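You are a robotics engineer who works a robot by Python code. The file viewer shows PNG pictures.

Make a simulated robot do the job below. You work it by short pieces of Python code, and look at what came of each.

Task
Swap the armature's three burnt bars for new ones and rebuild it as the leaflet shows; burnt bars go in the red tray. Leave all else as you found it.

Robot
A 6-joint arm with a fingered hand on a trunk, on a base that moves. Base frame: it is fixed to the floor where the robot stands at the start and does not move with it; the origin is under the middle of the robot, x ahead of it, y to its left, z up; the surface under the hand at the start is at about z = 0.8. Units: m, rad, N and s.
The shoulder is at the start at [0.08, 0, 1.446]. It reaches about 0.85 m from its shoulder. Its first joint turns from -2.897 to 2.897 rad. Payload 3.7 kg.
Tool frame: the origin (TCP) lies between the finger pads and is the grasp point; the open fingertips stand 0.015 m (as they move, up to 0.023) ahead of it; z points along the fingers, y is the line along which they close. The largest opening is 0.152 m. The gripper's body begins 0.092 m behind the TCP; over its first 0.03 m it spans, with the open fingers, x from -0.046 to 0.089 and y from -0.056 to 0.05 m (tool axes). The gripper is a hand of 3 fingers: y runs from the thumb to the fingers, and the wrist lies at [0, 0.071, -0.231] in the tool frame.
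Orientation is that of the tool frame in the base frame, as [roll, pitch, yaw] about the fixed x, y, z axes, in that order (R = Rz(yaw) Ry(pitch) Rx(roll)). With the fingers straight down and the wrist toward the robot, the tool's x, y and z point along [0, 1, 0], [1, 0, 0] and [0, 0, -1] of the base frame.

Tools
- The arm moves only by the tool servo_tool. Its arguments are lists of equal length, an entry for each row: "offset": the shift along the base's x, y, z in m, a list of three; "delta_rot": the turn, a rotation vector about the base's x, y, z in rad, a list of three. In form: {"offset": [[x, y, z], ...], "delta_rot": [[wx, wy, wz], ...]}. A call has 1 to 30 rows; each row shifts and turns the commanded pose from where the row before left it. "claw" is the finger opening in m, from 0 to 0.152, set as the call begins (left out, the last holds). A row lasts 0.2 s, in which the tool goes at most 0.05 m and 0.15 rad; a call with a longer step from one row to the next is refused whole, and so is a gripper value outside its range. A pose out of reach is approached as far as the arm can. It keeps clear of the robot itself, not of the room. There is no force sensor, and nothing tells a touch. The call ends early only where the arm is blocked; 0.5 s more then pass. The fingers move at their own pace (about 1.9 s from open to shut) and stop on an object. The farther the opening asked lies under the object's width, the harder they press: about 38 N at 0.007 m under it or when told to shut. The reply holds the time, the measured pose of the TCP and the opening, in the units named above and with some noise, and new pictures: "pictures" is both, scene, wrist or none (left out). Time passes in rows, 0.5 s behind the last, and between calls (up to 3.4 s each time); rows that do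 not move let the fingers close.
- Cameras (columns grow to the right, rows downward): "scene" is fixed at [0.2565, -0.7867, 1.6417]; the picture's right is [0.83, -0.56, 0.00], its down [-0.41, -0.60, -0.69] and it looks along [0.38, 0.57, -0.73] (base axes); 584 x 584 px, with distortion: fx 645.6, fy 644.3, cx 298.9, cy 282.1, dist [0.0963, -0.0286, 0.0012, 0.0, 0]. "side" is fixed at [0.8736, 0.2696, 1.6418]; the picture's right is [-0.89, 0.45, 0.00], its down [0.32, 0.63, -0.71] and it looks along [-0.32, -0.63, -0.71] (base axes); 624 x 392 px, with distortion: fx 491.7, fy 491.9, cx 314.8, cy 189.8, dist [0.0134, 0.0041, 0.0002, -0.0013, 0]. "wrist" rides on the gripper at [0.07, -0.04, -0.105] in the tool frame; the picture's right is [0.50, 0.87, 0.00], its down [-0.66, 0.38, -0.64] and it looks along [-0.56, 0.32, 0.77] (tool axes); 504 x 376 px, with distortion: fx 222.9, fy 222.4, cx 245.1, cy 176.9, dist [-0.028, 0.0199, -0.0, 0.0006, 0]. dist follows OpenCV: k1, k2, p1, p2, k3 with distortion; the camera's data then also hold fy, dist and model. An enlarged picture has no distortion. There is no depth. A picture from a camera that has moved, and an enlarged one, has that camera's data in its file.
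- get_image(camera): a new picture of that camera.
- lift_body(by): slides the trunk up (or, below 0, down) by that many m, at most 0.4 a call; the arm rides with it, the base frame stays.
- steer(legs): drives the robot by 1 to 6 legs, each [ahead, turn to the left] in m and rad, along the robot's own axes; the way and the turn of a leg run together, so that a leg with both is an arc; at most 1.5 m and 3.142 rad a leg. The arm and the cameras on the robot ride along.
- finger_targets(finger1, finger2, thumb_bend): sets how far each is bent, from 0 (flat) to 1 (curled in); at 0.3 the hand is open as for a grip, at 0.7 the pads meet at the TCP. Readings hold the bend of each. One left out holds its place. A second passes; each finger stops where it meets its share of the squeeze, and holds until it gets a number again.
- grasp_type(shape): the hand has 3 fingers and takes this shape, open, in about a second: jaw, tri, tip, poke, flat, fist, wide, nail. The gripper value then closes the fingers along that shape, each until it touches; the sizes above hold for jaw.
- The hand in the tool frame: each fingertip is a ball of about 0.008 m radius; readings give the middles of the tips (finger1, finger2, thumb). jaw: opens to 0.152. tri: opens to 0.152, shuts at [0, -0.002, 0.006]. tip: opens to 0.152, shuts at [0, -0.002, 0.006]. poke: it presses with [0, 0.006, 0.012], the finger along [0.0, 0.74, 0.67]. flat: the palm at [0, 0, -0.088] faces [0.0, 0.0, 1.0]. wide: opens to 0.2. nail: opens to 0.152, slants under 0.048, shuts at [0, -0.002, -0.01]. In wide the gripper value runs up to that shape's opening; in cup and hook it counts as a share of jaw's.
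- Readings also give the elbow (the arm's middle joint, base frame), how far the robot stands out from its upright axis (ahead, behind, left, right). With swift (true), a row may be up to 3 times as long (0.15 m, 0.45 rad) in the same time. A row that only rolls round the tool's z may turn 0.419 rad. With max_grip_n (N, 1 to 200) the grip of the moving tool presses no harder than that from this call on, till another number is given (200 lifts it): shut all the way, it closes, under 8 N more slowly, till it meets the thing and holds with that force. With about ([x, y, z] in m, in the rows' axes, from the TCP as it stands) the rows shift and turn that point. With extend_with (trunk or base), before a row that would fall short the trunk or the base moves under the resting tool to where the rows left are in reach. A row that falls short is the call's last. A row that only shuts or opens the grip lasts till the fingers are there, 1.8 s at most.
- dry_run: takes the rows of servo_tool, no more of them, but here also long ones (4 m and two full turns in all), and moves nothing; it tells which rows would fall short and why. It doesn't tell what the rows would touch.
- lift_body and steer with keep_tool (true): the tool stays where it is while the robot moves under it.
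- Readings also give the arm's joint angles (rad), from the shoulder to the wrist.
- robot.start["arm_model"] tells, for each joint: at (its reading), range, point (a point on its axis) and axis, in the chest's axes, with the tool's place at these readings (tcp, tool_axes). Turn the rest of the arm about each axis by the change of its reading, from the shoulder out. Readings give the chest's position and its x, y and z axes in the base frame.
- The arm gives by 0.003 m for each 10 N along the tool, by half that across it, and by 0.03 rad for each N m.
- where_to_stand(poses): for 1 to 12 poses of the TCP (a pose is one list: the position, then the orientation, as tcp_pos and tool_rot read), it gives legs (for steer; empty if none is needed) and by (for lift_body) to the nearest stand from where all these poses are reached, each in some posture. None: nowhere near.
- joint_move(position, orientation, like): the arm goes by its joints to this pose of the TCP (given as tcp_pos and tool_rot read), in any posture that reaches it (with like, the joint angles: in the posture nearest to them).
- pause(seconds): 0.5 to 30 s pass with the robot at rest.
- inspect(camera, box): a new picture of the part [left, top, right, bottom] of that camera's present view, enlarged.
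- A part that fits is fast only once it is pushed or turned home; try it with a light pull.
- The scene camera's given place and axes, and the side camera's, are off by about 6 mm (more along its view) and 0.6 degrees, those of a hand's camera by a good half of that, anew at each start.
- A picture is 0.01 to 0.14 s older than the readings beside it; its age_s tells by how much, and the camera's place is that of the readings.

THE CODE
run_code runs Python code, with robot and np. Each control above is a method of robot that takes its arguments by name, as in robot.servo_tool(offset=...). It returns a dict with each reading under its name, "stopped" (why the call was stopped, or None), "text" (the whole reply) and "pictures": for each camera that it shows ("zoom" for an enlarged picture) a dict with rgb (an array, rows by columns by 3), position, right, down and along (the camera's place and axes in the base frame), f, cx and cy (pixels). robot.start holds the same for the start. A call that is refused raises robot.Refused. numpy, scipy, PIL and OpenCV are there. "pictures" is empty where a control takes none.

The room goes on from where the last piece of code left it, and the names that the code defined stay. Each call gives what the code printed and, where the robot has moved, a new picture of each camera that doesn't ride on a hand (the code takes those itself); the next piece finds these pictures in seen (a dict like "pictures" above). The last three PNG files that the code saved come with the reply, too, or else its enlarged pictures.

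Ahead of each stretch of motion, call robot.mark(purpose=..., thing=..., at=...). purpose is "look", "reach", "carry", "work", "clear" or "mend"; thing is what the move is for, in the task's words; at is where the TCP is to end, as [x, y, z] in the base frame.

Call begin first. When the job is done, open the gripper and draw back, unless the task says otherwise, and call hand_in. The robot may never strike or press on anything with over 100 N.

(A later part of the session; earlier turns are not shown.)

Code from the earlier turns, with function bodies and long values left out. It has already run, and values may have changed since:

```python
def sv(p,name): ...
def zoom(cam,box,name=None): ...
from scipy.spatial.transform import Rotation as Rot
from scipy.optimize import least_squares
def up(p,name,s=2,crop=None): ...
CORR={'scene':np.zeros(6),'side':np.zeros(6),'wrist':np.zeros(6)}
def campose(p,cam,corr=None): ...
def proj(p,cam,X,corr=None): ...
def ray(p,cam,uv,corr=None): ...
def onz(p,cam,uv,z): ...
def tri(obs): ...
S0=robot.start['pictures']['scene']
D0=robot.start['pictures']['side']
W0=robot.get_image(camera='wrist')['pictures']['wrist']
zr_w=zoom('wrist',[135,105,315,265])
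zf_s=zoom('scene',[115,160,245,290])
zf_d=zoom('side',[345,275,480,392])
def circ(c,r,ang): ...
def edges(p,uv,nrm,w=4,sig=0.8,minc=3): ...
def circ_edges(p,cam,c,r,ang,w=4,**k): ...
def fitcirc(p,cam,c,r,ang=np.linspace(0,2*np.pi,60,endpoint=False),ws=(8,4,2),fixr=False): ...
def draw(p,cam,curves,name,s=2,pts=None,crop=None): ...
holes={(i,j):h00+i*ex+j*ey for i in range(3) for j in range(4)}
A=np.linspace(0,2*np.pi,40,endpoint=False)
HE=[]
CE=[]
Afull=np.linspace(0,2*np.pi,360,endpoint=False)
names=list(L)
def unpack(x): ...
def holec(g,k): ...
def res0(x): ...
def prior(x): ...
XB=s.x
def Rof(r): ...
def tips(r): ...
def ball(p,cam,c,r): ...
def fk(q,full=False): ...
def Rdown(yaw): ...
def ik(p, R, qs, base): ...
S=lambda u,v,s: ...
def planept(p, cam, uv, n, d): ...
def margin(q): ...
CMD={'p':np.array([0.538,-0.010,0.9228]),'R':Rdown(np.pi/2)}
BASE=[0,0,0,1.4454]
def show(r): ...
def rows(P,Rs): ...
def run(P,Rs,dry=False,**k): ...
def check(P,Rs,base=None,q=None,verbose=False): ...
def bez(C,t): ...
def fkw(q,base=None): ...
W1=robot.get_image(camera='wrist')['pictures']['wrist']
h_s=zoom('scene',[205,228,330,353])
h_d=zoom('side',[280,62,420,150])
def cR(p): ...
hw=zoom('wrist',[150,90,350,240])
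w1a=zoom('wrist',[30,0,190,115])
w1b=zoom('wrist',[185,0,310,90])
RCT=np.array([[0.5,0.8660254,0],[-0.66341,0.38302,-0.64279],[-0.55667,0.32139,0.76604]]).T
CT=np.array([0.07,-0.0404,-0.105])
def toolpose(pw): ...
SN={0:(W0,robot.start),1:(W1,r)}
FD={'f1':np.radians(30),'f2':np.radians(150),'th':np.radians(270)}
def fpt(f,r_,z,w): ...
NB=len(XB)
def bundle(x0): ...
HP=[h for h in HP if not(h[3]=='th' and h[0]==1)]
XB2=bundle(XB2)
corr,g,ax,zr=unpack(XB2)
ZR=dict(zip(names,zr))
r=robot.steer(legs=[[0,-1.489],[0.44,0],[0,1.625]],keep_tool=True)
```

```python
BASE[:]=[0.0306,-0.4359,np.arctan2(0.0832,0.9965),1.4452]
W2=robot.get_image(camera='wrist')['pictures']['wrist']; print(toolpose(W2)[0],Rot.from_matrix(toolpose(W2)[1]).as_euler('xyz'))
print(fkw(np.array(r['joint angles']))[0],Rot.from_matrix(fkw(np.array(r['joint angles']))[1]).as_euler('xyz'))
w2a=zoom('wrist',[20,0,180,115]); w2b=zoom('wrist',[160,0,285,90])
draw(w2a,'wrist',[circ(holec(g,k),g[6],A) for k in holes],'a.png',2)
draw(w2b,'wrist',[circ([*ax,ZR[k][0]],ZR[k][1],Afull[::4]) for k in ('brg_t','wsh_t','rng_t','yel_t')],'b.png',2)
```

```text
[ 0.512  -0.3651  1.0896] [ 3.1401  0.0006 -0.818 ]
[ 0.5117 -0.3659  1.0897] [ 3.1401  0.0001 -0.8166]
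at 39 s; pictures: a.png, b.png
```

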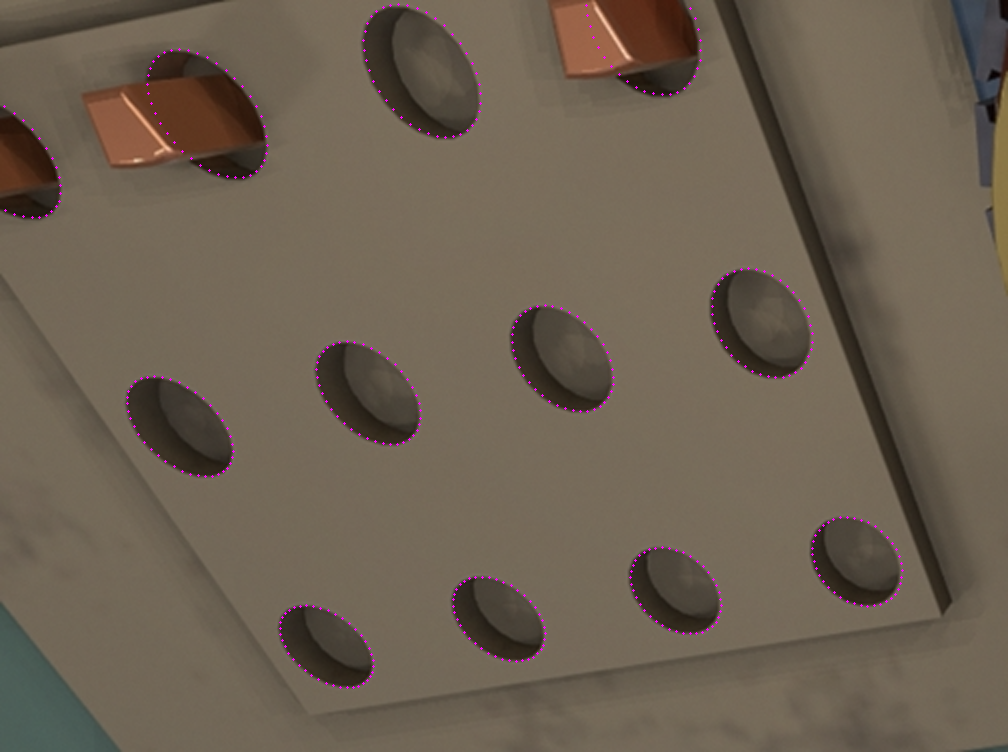

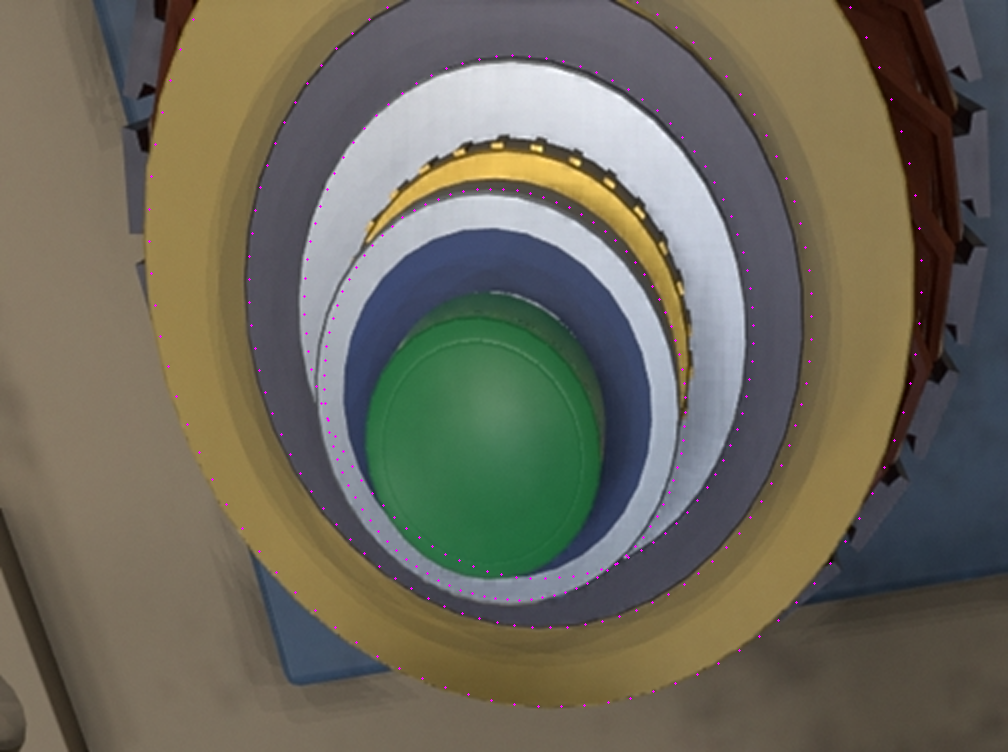

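```python
CMD['p']=np.array([0.5122,-0.3655,1.0897]); CMD['R']=Rdown(-0.817)
def path(way,R=None,v=0.03,w=0.13,rad=0.03,rwin=(0,1),vend=0.006,vstart=0.008,acc=0.008,slow=None,p0=None,R0=None):
    """rounded polyline from the commanded pose; steps grow and shrink smoothly; slow=(d0,v0,d1,v1): slow stretches at both ends"""
    W=[np.array(CMD['p'] if p0 is None else p0,float)]+[np.array(x,float) for x in way]; Ra=CMD['R'] if R0 is None else R0; Rb=Ra if R is None else R
    pts=[W[0]]
    for i in range(1,len(W)-1):
        a,b,c=W[i-1:i+2]; la,lc=np.linalg.norm(b-a),np.linalg.norm(c-b)
        rd=rad[i-1] if np.ndim(rad) else rad
        da=min(rd,la*(0.5 if i>1 else 1)); dc=min(rd,lc*(0.5 if i<len(W)-2 else 1))
        pts+=list(bez([b+(a-b)*da/la,b,b+(c-b)*dc/lc],np.linspace(0,1,12)))
    pts.append(W[-1]); pts=np.array(pts); sl=np.r_[0,np.cumsum(np.linalg.norm(np.diff(pts,axis=0),axis=1))]; Lt=sl[-1]
    rv=Rot.from_matrix(Rb@Ra.T).as_rotvec(); ang=np.linalg.norm(rv)
    sg=np.linspace(0,Lt,600); a_,b_=rwin[0]*Lt,rwin[1]*Lt
    u=np.clip((sg-a_)/(b_-a_),0,1); fr=0.5*u+0.5*(3*u*u-2*u**3)
    vm=np.minimum(v,w/np.maximum(ang*np.gradient(fr,sg),1e-9))
    if slow: vm=np.where(sg<slow[0],np.minimum(vm,slow[1]),vm); vm=np.where(sg>Lt-slow[2],np.minimum(vm,slow[3]),vm)
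    vm[0]=min(vm[0],vstart); vm[-1]=min(vm[-1],vend); ds=sg[1]
    for i in range(1,600): vm[i]=min(vm[i],np.sqrt(vm[i-1]**2+2*acc*ds))
    for i in range(598,-1,-1): vm[i]=min(vm[i],np.sqrt(vm[i+1]**2+2*acc*ds))
    tt=np.r_[0,np.cumsum(ds/(0.5*(vm[1:]+vm[:-1])))]; n=int(np.ceil(tt[-1])); ss=np.interp(np.arange(1,n+1)*tt[-1]/n,tt,sg)
    P=[np.array([np.interp(x,sl,pts[:,k]) for k in range(3)]) for x in ss]
    return P,[Rot.from_rotvec(rv*np.interp(x,sg,fr)).as_matrix()@Ra for x in ss]
def go(way,R=None,claw=None,grip=None,**k):
    P,Rs=path(way,R,**k); check(P,Rs)
    for i in range(0,len(P),30):
        kw={}
        if claw is not None and i==0: kw['claw']=claw
        if grip is not None and i==0: kw['max_grip_n']=grip
        r=run(P[i:i+30],Rs[i:i+30],**kw)
        if r['stopped']: break
    return r
def wpose():
    W=robot.get_image(camera='wrist')['pictures']['wrist']; P,R=toolpose(W)
    print('cam tcp',P,'err mm',(1e3*(P-CMD['p'])).round(1),'rot',Rot.from_matrix(R@CMD['R'].T).as_rotvec().round(4)); return W,P,R
def box(cam,X,half):
    p={'scene':S0,'side':D0}.get(cam) or robot.get_image(camera='wrist')['pictures']['wrist']
    u,v=proj(p,cam,np.array(X,float))[0]; H,Wd=p['rgb'].shape[:2]; hh=half*H/Wd
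    u=np.clip(u,half,Wd-half); v=np.clip(v,hh,H-hh)
    return [int(u-half),int(v-hh),int(u+half),int(v+hh)]
def views(X,curves=(),pts=None,hs=49,hd=52,hw_=60,balls=True):
    out={}
    for cam,h,nm,s in (('scene',hs,'a.png',1.6),('side',hd,'b.png',1.8),('wrist',hw_,'c.png',2)):
        z=zoom(cam,box(cam,X,h)); out[cam]=z
        draw(z,cam,list(curves),nm,s,pts=pts)
    return out
RY=Rdown(np.radians(-60)); AXY=ax.copy()
robot.mark(purpose='reach',thing='green cap',at=[*AXY,1.0368])
r=go([[*AXY,1.085],[*AXY,1.0368]],RY,rad=0.03,rwin=(0,0.7),v=0.02)
W,P,R=wpose()
V=views([*AXY,1.025],[circ([*ax,ZR['brg_t'][0]],ZR['brg_t'][1],Afull[::6])],pts=tips(r))
```

```text
rows 6 min margin 0.178 joint 6 row 0, max err 0.0000, min elbow 1.83 end q [ 0.    0.38  0.    1.83  0.28 -1.56  2.79]
t 40.6 stop None tcp [ 0.561  -0.3638  1.0366] err mm [ 0.5 -1.1 -0.2] rot err [ 0.003  0.003 -0.001] open 0.039 q [ 0.01  0.38  0.    1.82  0.28 -1.55  2.78] chest 1.4452
cam tcp [ 0.5609 -0.364   1.0362] err mm [ 0.4 -1.3 -0.6] rot [0.0026 0.0019 0.0001]
at 41 s; pictures: scene, side, a.png, b.png, c.png
```

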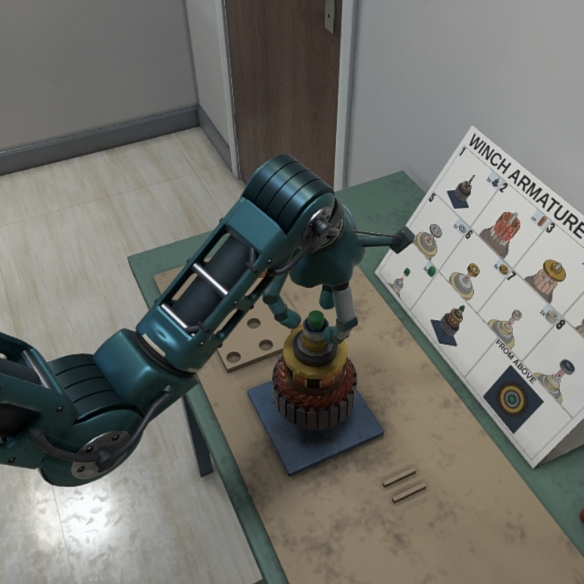

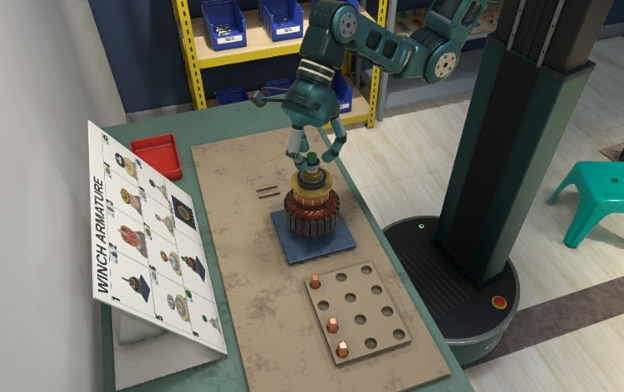

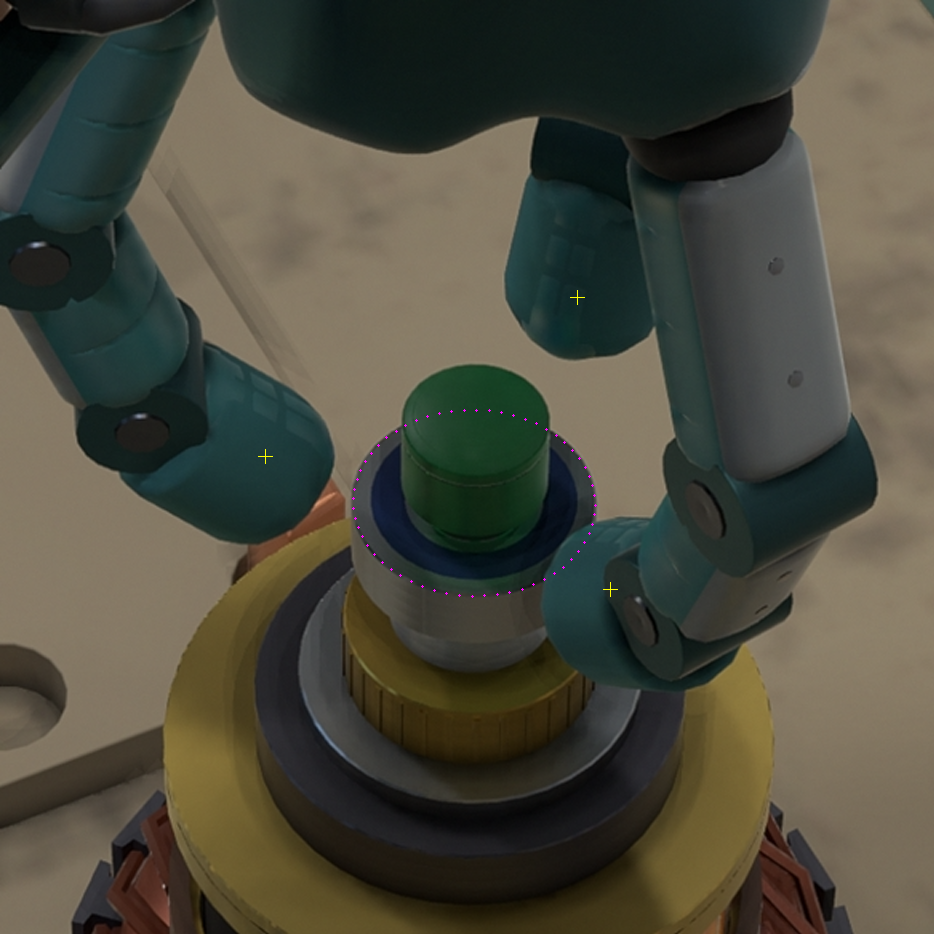

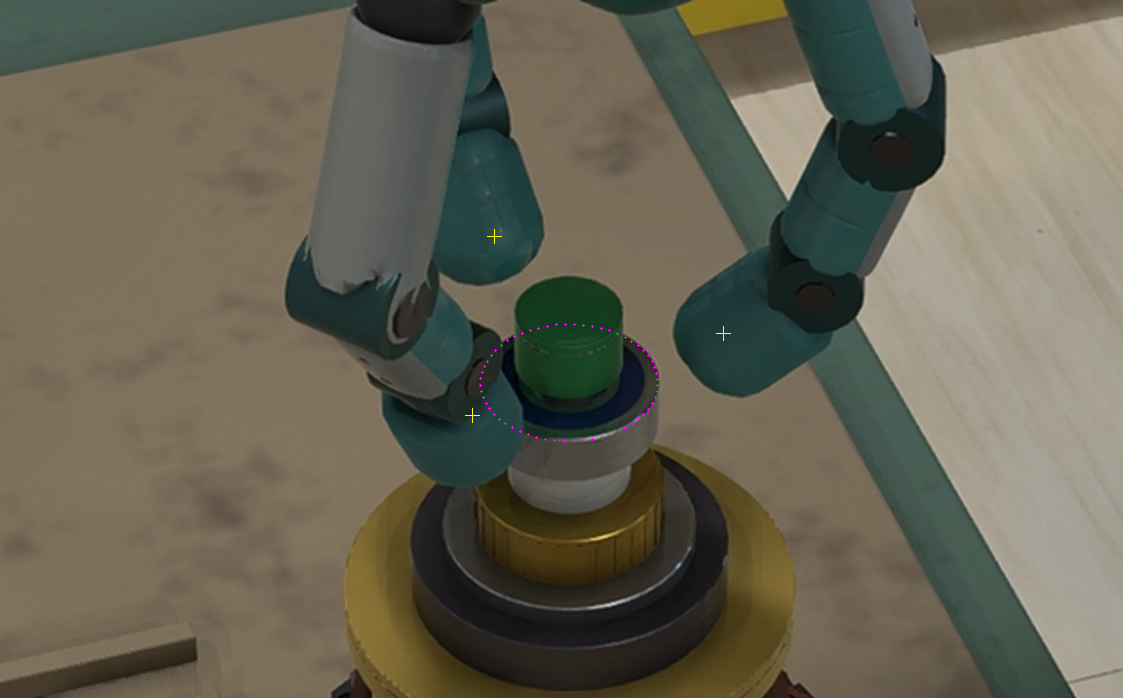

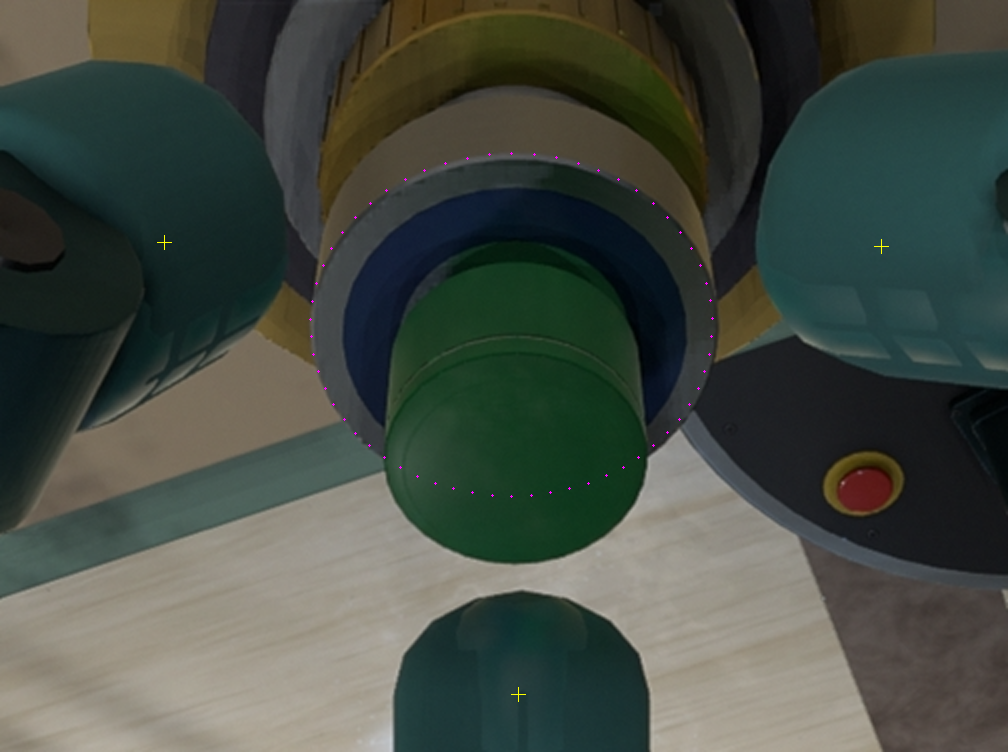

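```python
def hold(n=1,dp=(0,0,0),**k): return run([CMD['p']+dp]*n,[CMD['R']]*n,**k)
def tipinfo(r):
    T=np.array(r['fingertips']); xy=T[:,:2]; M=np.c_[2*xy,np.ones(3)]; s=np.linalg.solve(M,(xy**2).sum(1)); c=s[:2]; R_=np.sqrt(s[2]+c@c)
    print('tip r',(1e3*np.linalg.norm(xy,axis=1)).round(1),'z',(1e3*T[:,2]).round(1),'centre(tool) mm',(c*1e3).round(1),'base',(Rof(r)@np.r_[c,0]*1e3).round(1),'dia',round(2e3*(R_-0.008),1),'bend',r['bend']); return c
# what was seen from here, kept for the rebuild
REF={}
r=hold(3,dp=(-0.0003,0.0008,0.0003),claw=0.0,max_grip_n=25); tipinfo(r)
W,P,R=wpose()
V=views([*AXY,1.025],[circ([*ax,ZR['brg_t'][0]],ZR['brg_t'][1],Afull[::6])],pts=tips(r)); REF['cap']=(V,P,R,r,CMD['p'].copy())
```

```text
t 43.0 stop None tcp [ 0.5601 -0.3637  1.0356] err mm [-0.1 -1.8 -1.5] rot err [0.002 0.005 0.001] open 0.0138 q [ 0.    0.38  0.    1.82  0.28 -1.56  2.79] chest 1.4451
tip r [14.1 14.4 14.4] z [6.4 5.9 5.5] centre(tool) mm [-0.2 -0.1] base [-0.   0.2  0. ] dia 12.6 bend [0.67, 0.67, 0.66]
cam tcp [ 0.5605 -0.3638  1.0367] err mm [ 0.3 -1.9 -0.4] rot [0.0023 0.0072 0.0018]
at 43 s; pictures: scene, side, a.png, b.png, c.png
```

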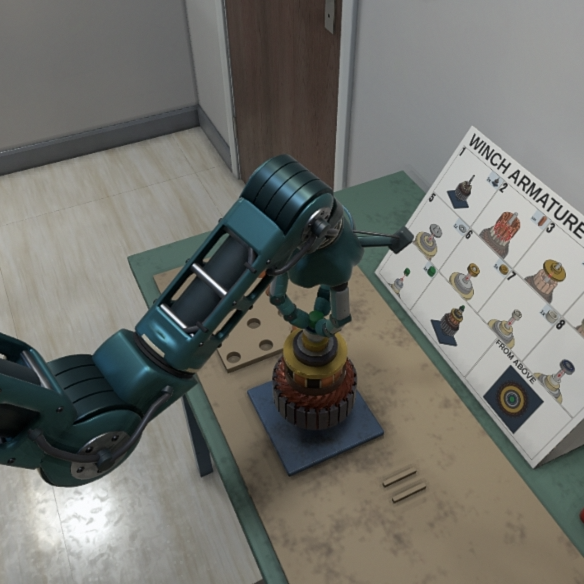

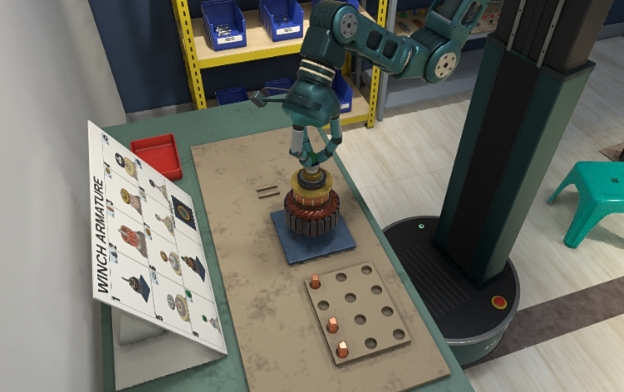

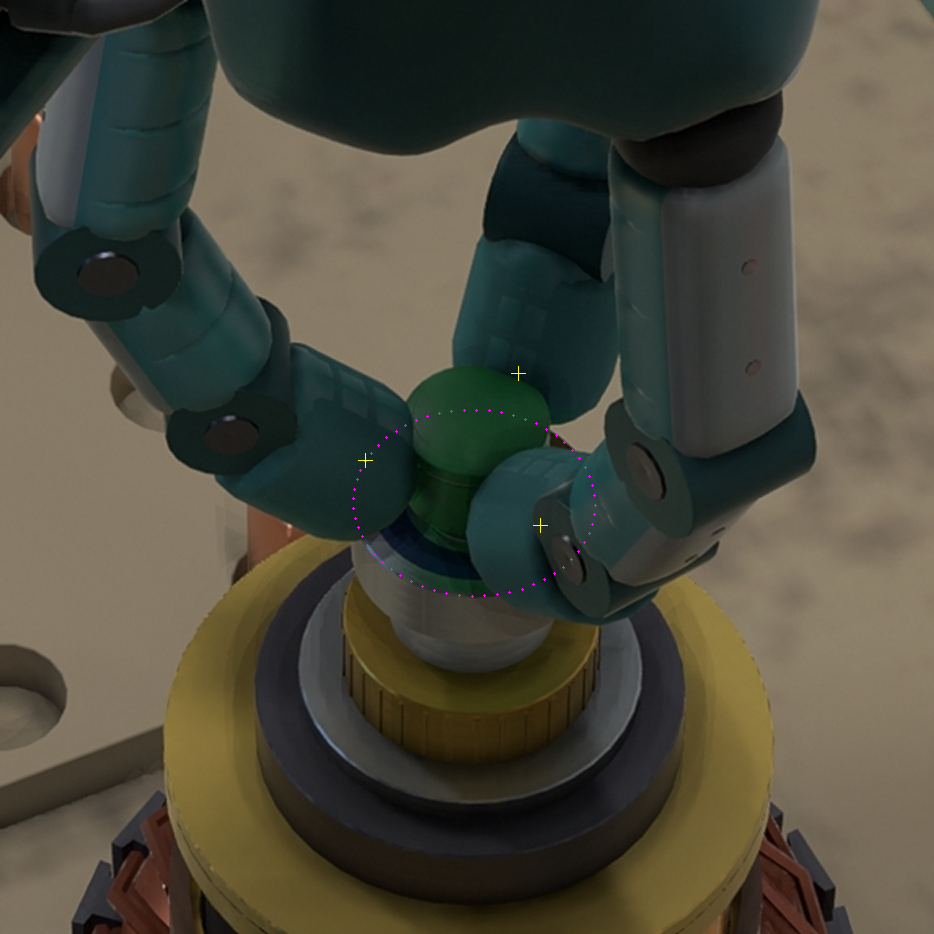

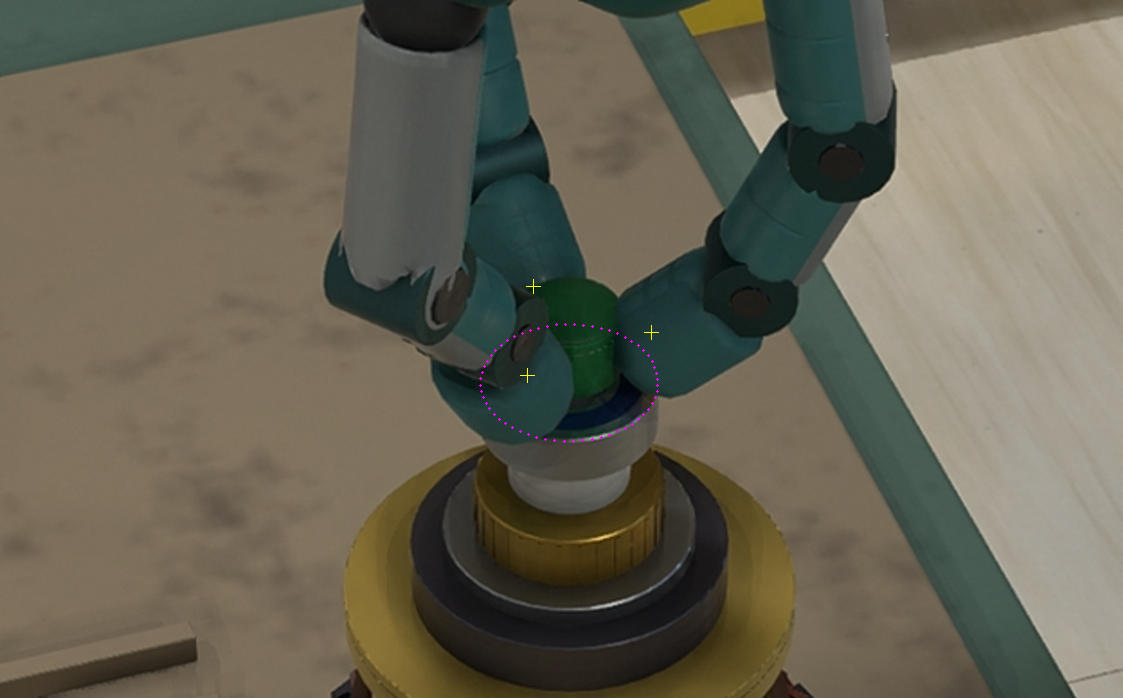

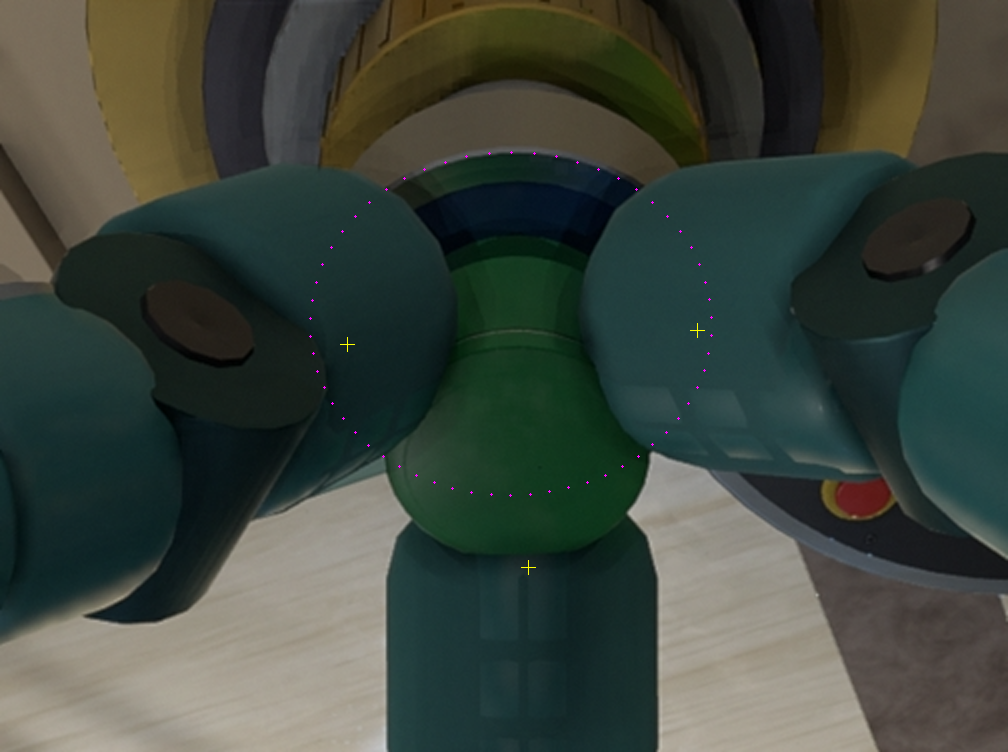

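```python
robot.mark(purpose='work',thing='green cap',at=[*AXY,1.067])
r=go([CMD['p']+[0,0,0.03]],v=0.006,vstart=0.002,acc=0.001); tipinfo(r)
W,P,R=wpose()
V=views([*AXY,1.04],[circ([*ax,ZR['brg_t'][0]],ZR['brg_t'][1],Afull[::6])])
```

```text
rows 7 min margin 0.185 joint 7 row 6, max err 0.0000, min elbow 1.83 end q [ 0.    0.42  0.    1.88  0.28 -1.65  2.82]
t 45.3 stop None tcp [ 0.5615 -0.3629  1.068 ] err mm [ 1.3 -1.   0.9] rot err [ 0.002  0.    -0.001] open 0.0139 q [ 0.    0.42  0.    1.88  0.28 -1.66  2.82] chest 1.4452
tip r [14.1 14.2 15.3] z [6.4 5.7 4.9] centre(tool) mm [-0.1 -0.8] base [0.6 0.4 0. ] dia 13.0 bend [0.67, 0.67, 0.66]
cam tcp [ 0.56   -0.3619  1.0676] err mm [-0.2 -0.   0.5] rot [ 0.0018  0.0022 -0.0016]
at 45 s; pictures: scene, side, a.png, b.png, c.png
```

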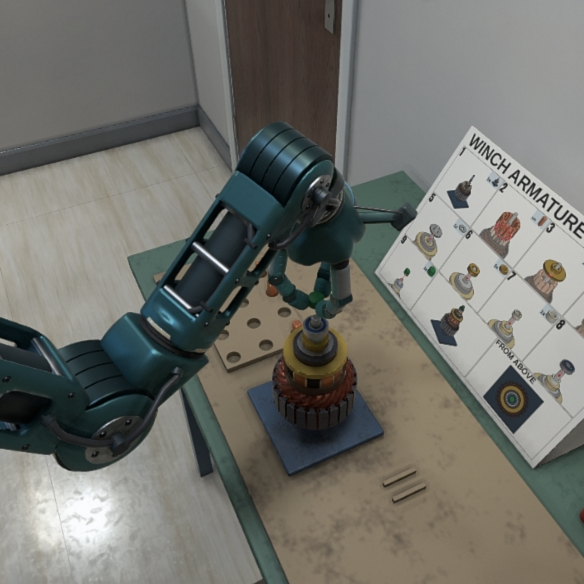

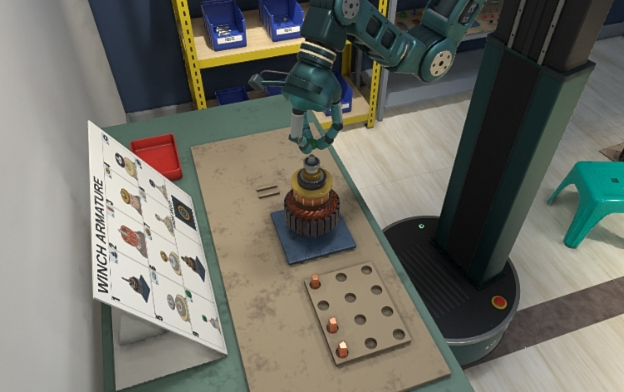

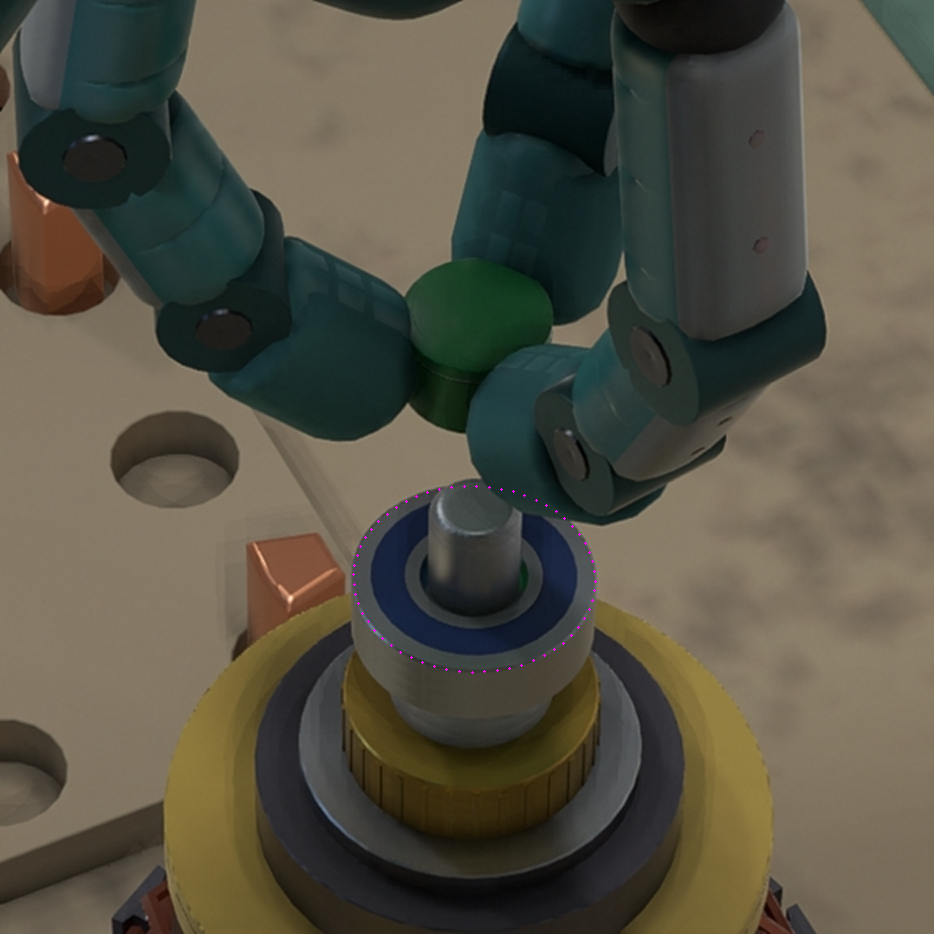

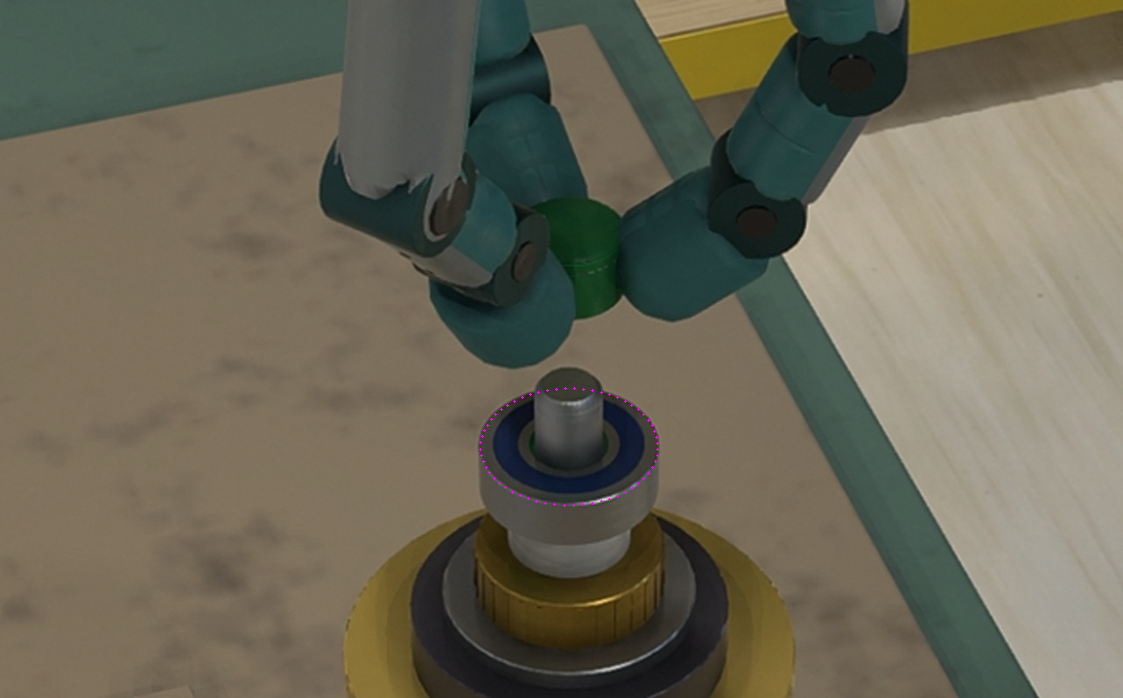

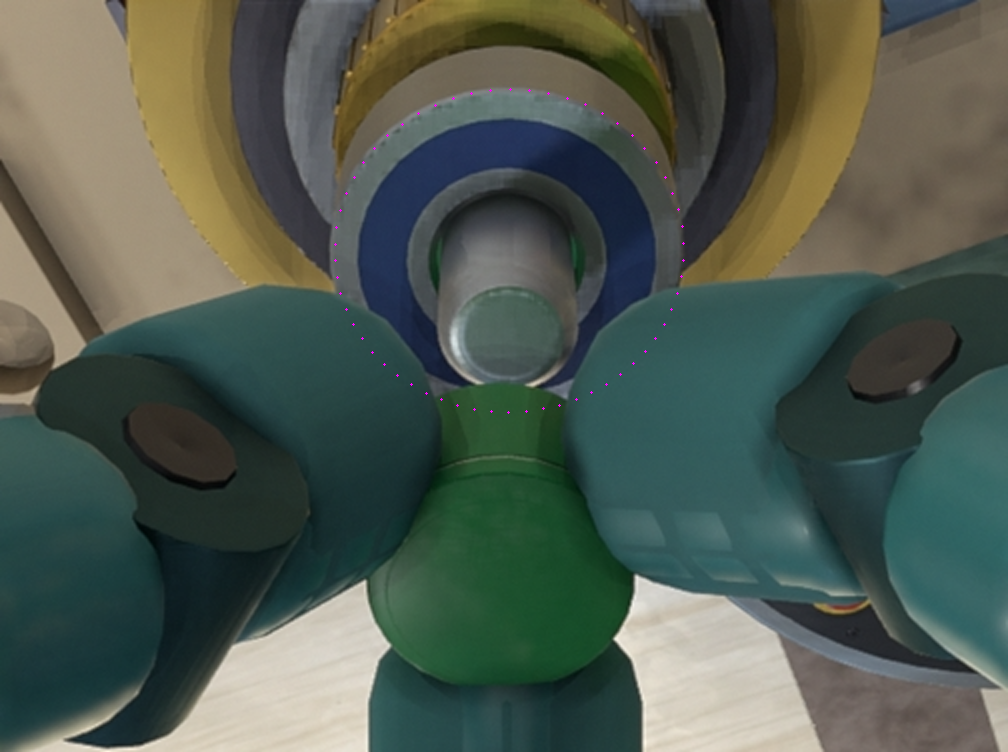

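```python
REF['cap_up']=(V,P,R,r,CMD['p'].copy())
ZM=0.8145
SP={'cap':np.array([0.45,-0.485]),'brg':np.array([0.44,-0.56]),'slv':np.array([0.43,-0.635]),'nut':np.array([0.515,-0.60])}
robot.mark(purpose='carry',thing='green cap',at=[*SP['cap'],0.828])
r=go([[*SP['cap'],1.07],[*SP['cap'],0.8283]],rad=0.09,v=0.04,slow=(0,1,0.008,0.004),vend=0.002); tipinfo(r)
W,P,R=wpose()
V=views([*SP['cap'],0.825],[circ([*SP['cap'],ZM],0.0096,Afull[::6])])
```

```text
rows 15 min margin 0.195 joint 6 row 4, max err 0.0000, min elbow 1.54 end q [ 0.4  -0.01  0.    1.54  0.57 -1.1   2.15]
t 48.8 stop None tcp [ 0.4503 -0.4854  0.8292] err mm [ 0.3 -0.4  0.9] rot err [0.004 0.001 0.001] open 0.0144 q [ 0.4  -0.01  0.    1.54  0.57 -1.1   2.15] chest 1.4452
tip r [14.1 14.2 15.3] z [6.4 5.7 4.9] centre(tool) mm [-0.1 -0.8] base [0.6 0.4 0. ] dia 13.0 bend [0.67, 0.67, 0.66]
cam tcp [ 0.4502 -0.4838  0.8298] err mm [0.2 1.2 1.5] rot [0.0038 0.0013 0.0023]
at 49 s; pictures: scene, side, a.png, b.png, c.png
```

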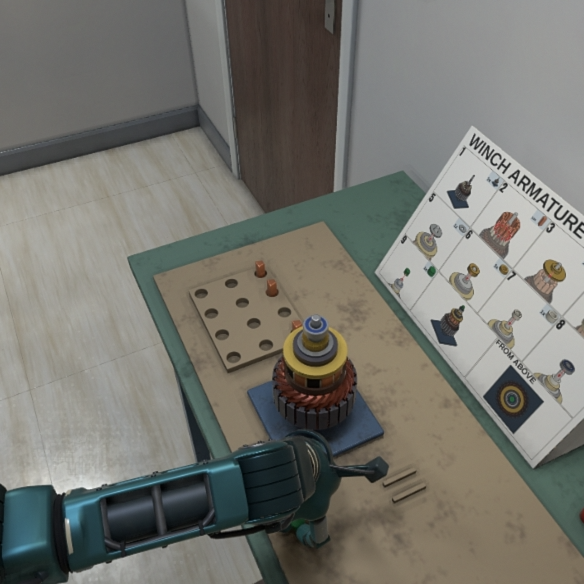

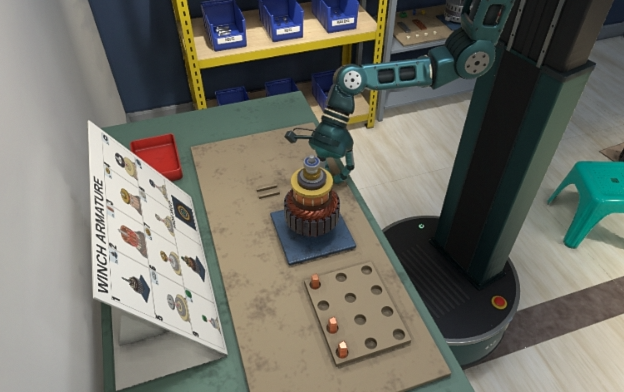

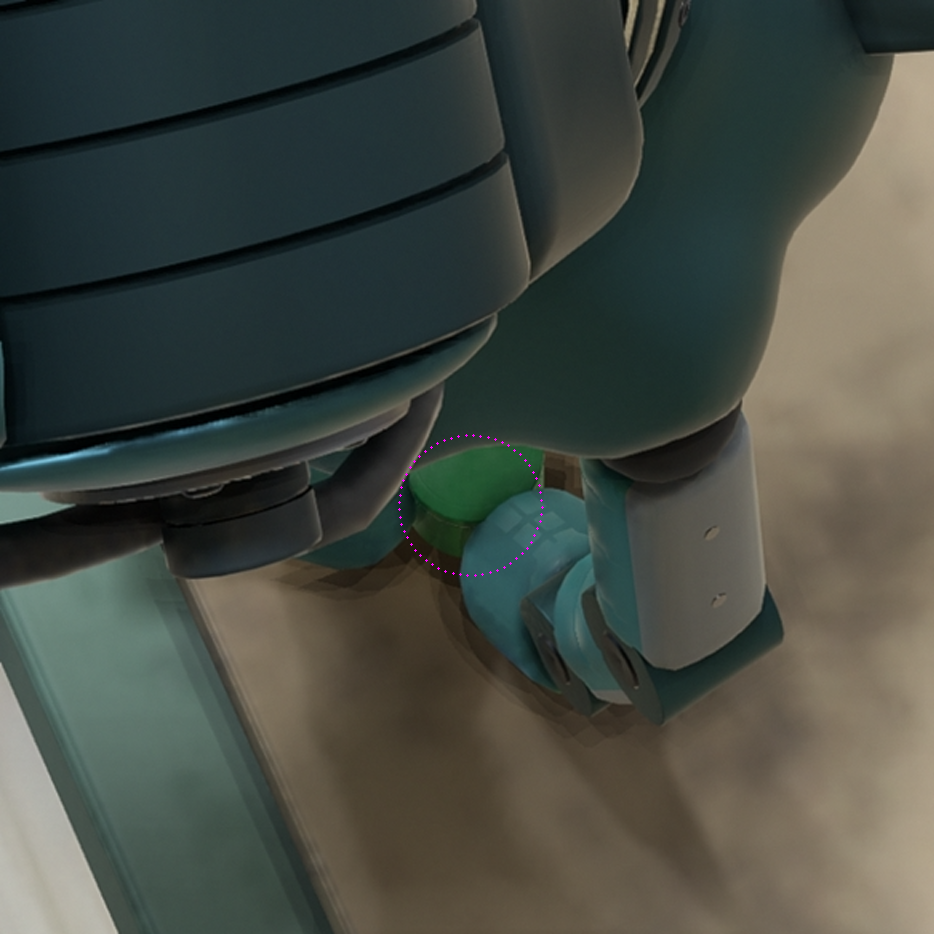

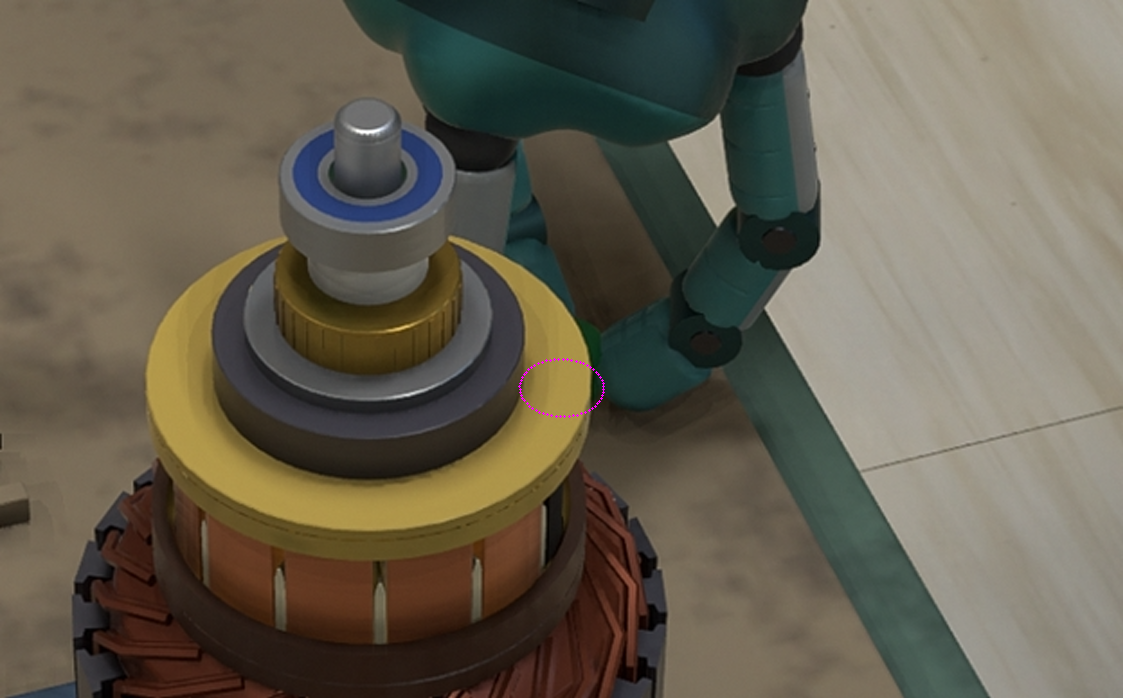

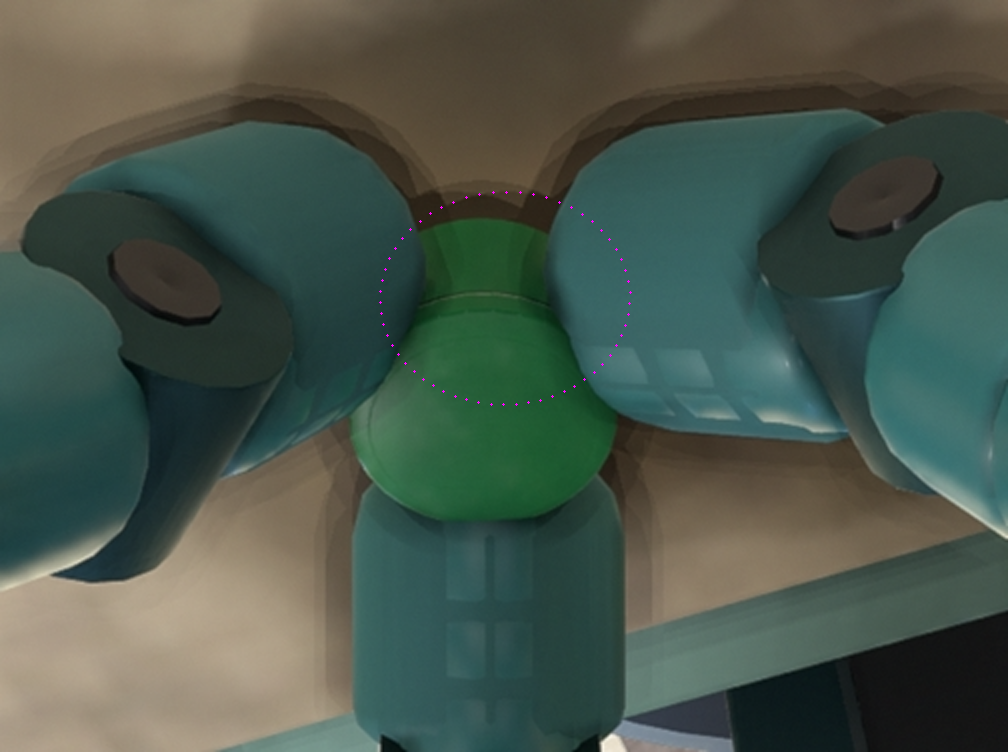

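```python
Vb=V; Pb=P
r=hold(1,dp=(0,0,-0.002)); tipinfo(r)
W,P,R=wpose()
V=views([*SP['cap'],0.825],[circ([*SP['cap'],ZM],0.0096,Afull[::6])])
```

```text
t 49.5 stop None tcp [ 0.4499 -0.4857  0.8275] err mm [-0.1 -0.7  1.2] rot err [ 0.002  0.    -0.001] open 0.0144 q [ 0.4  -0.    0.    1.53  0.57 -1.09  2.14] chest 1.4452
tip r [14.1 14.2 15.3] z [6.4 5.7 4.9] centre(tool) mm [-0.1 -0.8] base [0.6 0.4 0. ] dia 13.0 bend [0.67, 0.67, 0.66]
cam tcp [ 0.4498 -0.4848  0.8277] err mm [-0.2  0.2  1.4] rot [0.0024 0.0031 0.0014]
at 49 s; pictures: scene, side, a.png, b.png, c.png
```

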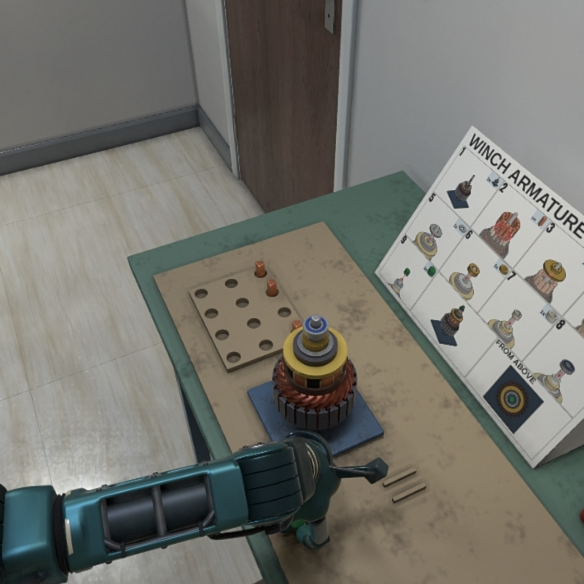

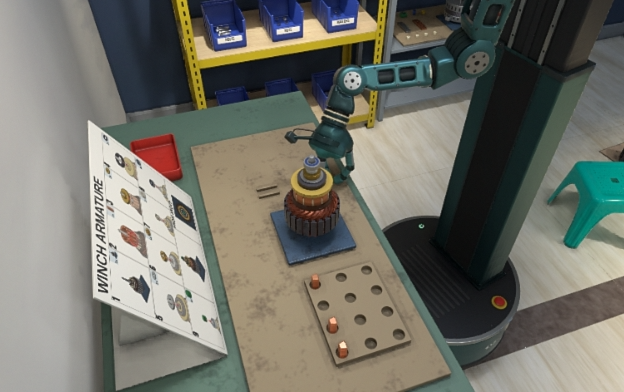

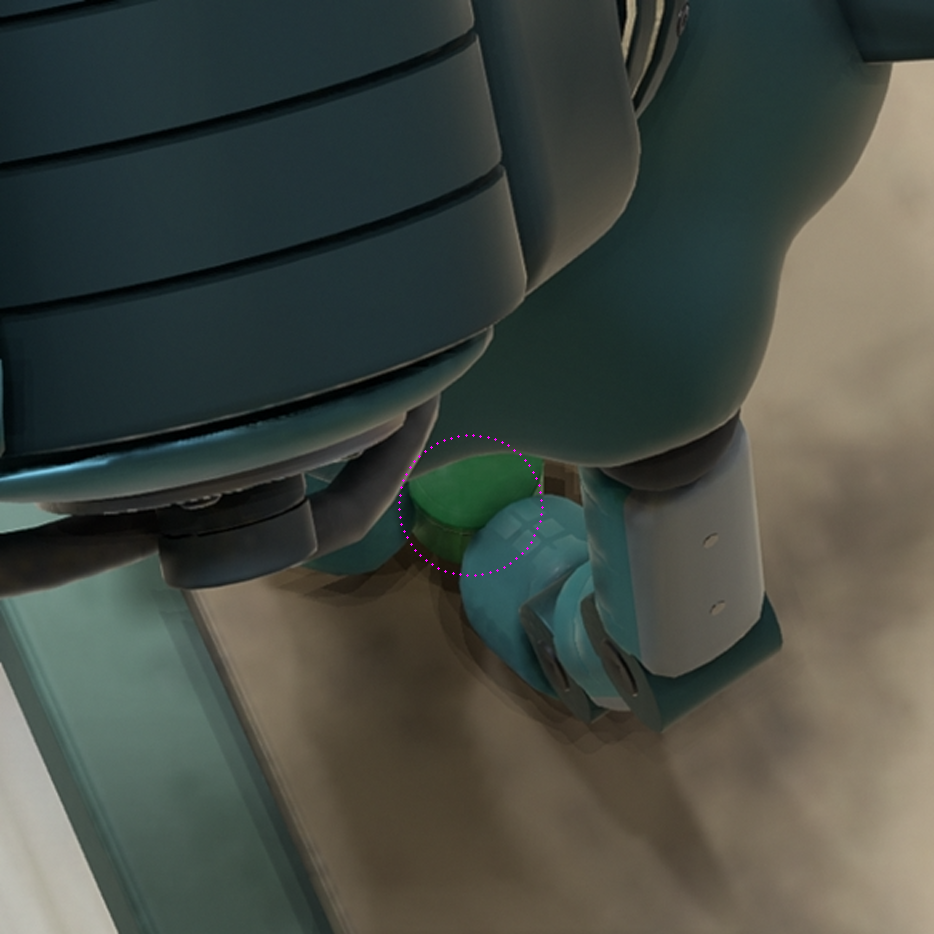

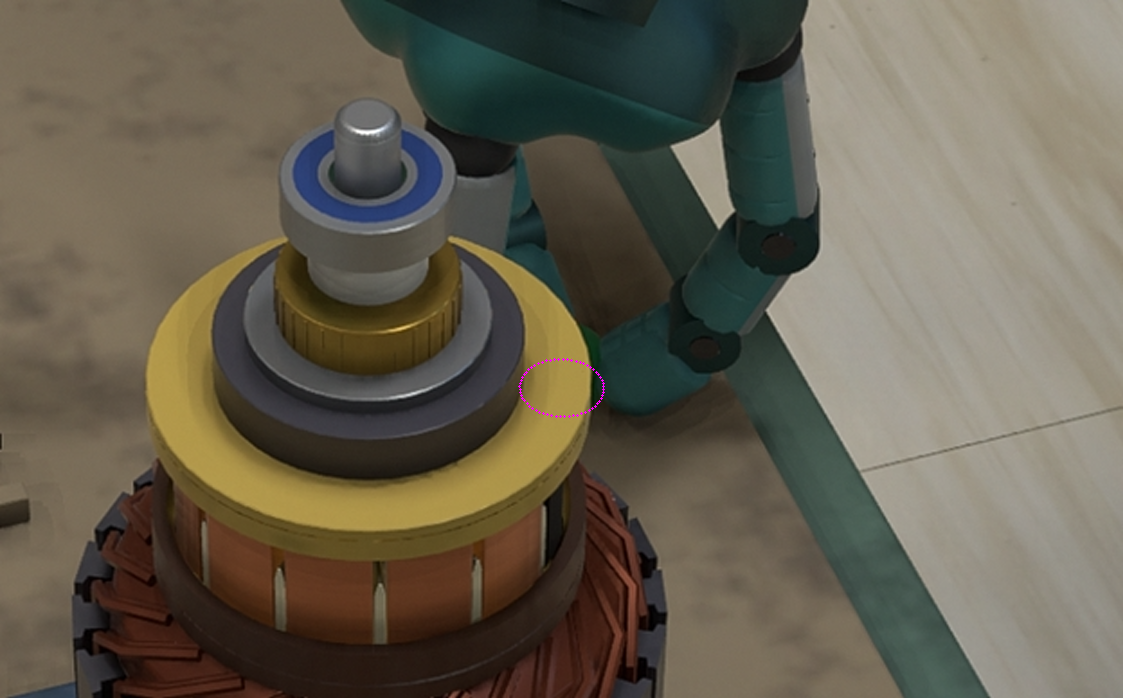

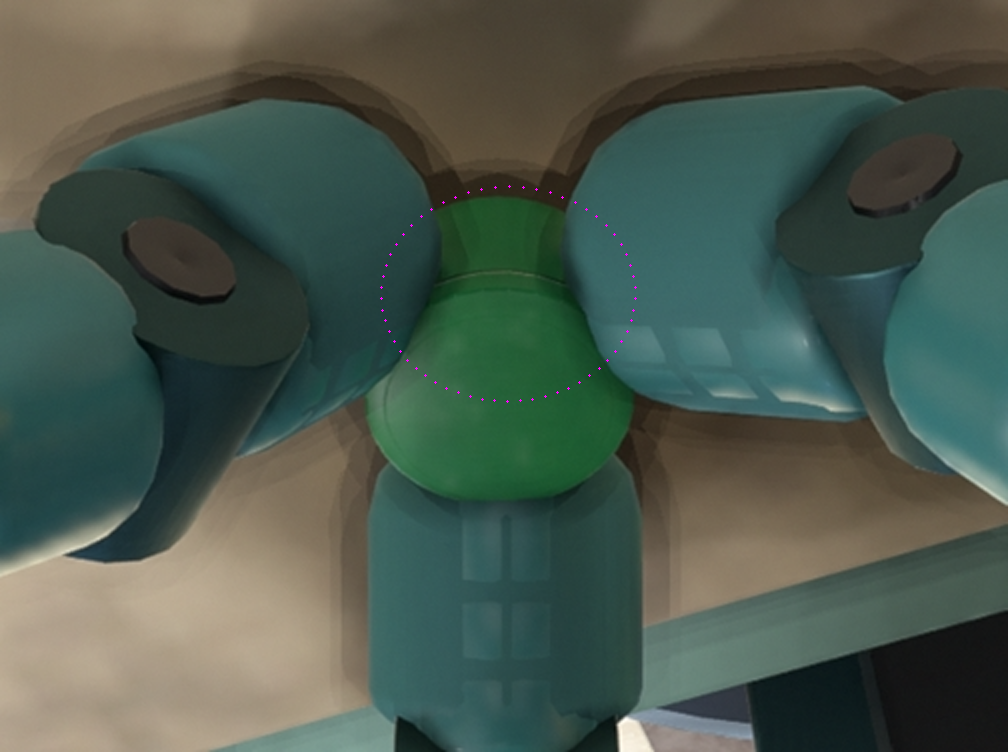

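```python
robot.mark(purpose='clear',thing='green cap',at=CMD['p'].tolist())
Vb=V
r=hold(1,claw=0.048); tipinfo(r)
W,P,R=wpose()
V=views([*SP['cap'],0.825],[circ([*SP['cap'],ZM],0.0096,Afull[::6])]); REF['cap_park']=(V,P,R,r,CMD['p'].copy())
```

```text
t 52.0 stop None tcp [ 0.4505 -0.4852  0.8277] err mm [ 0.5 -0.2  1.4] rot err [ 0.002 -0.001  0.002] open 0.0465 q [ 0.4  -0.    0.    1.53  0.57 -1.09  2.14] chest 1.4452
tip r [32.6 32.6 32.3] z [5.5 6.6 6.1] centre(tool) mm [0.  0.2] base [-0.2 -0.1 -0. ] dia 49.0 bend [0.57, 0.57, 0.58]
cam tcp [ 0.4513 -0.4845  0.8292] err mm [1.3 0.5 2.9] rot [0.0013 0.0006 0.0012]
at 52 s; pictures: scene, side, a.png, b.png, c.png
```

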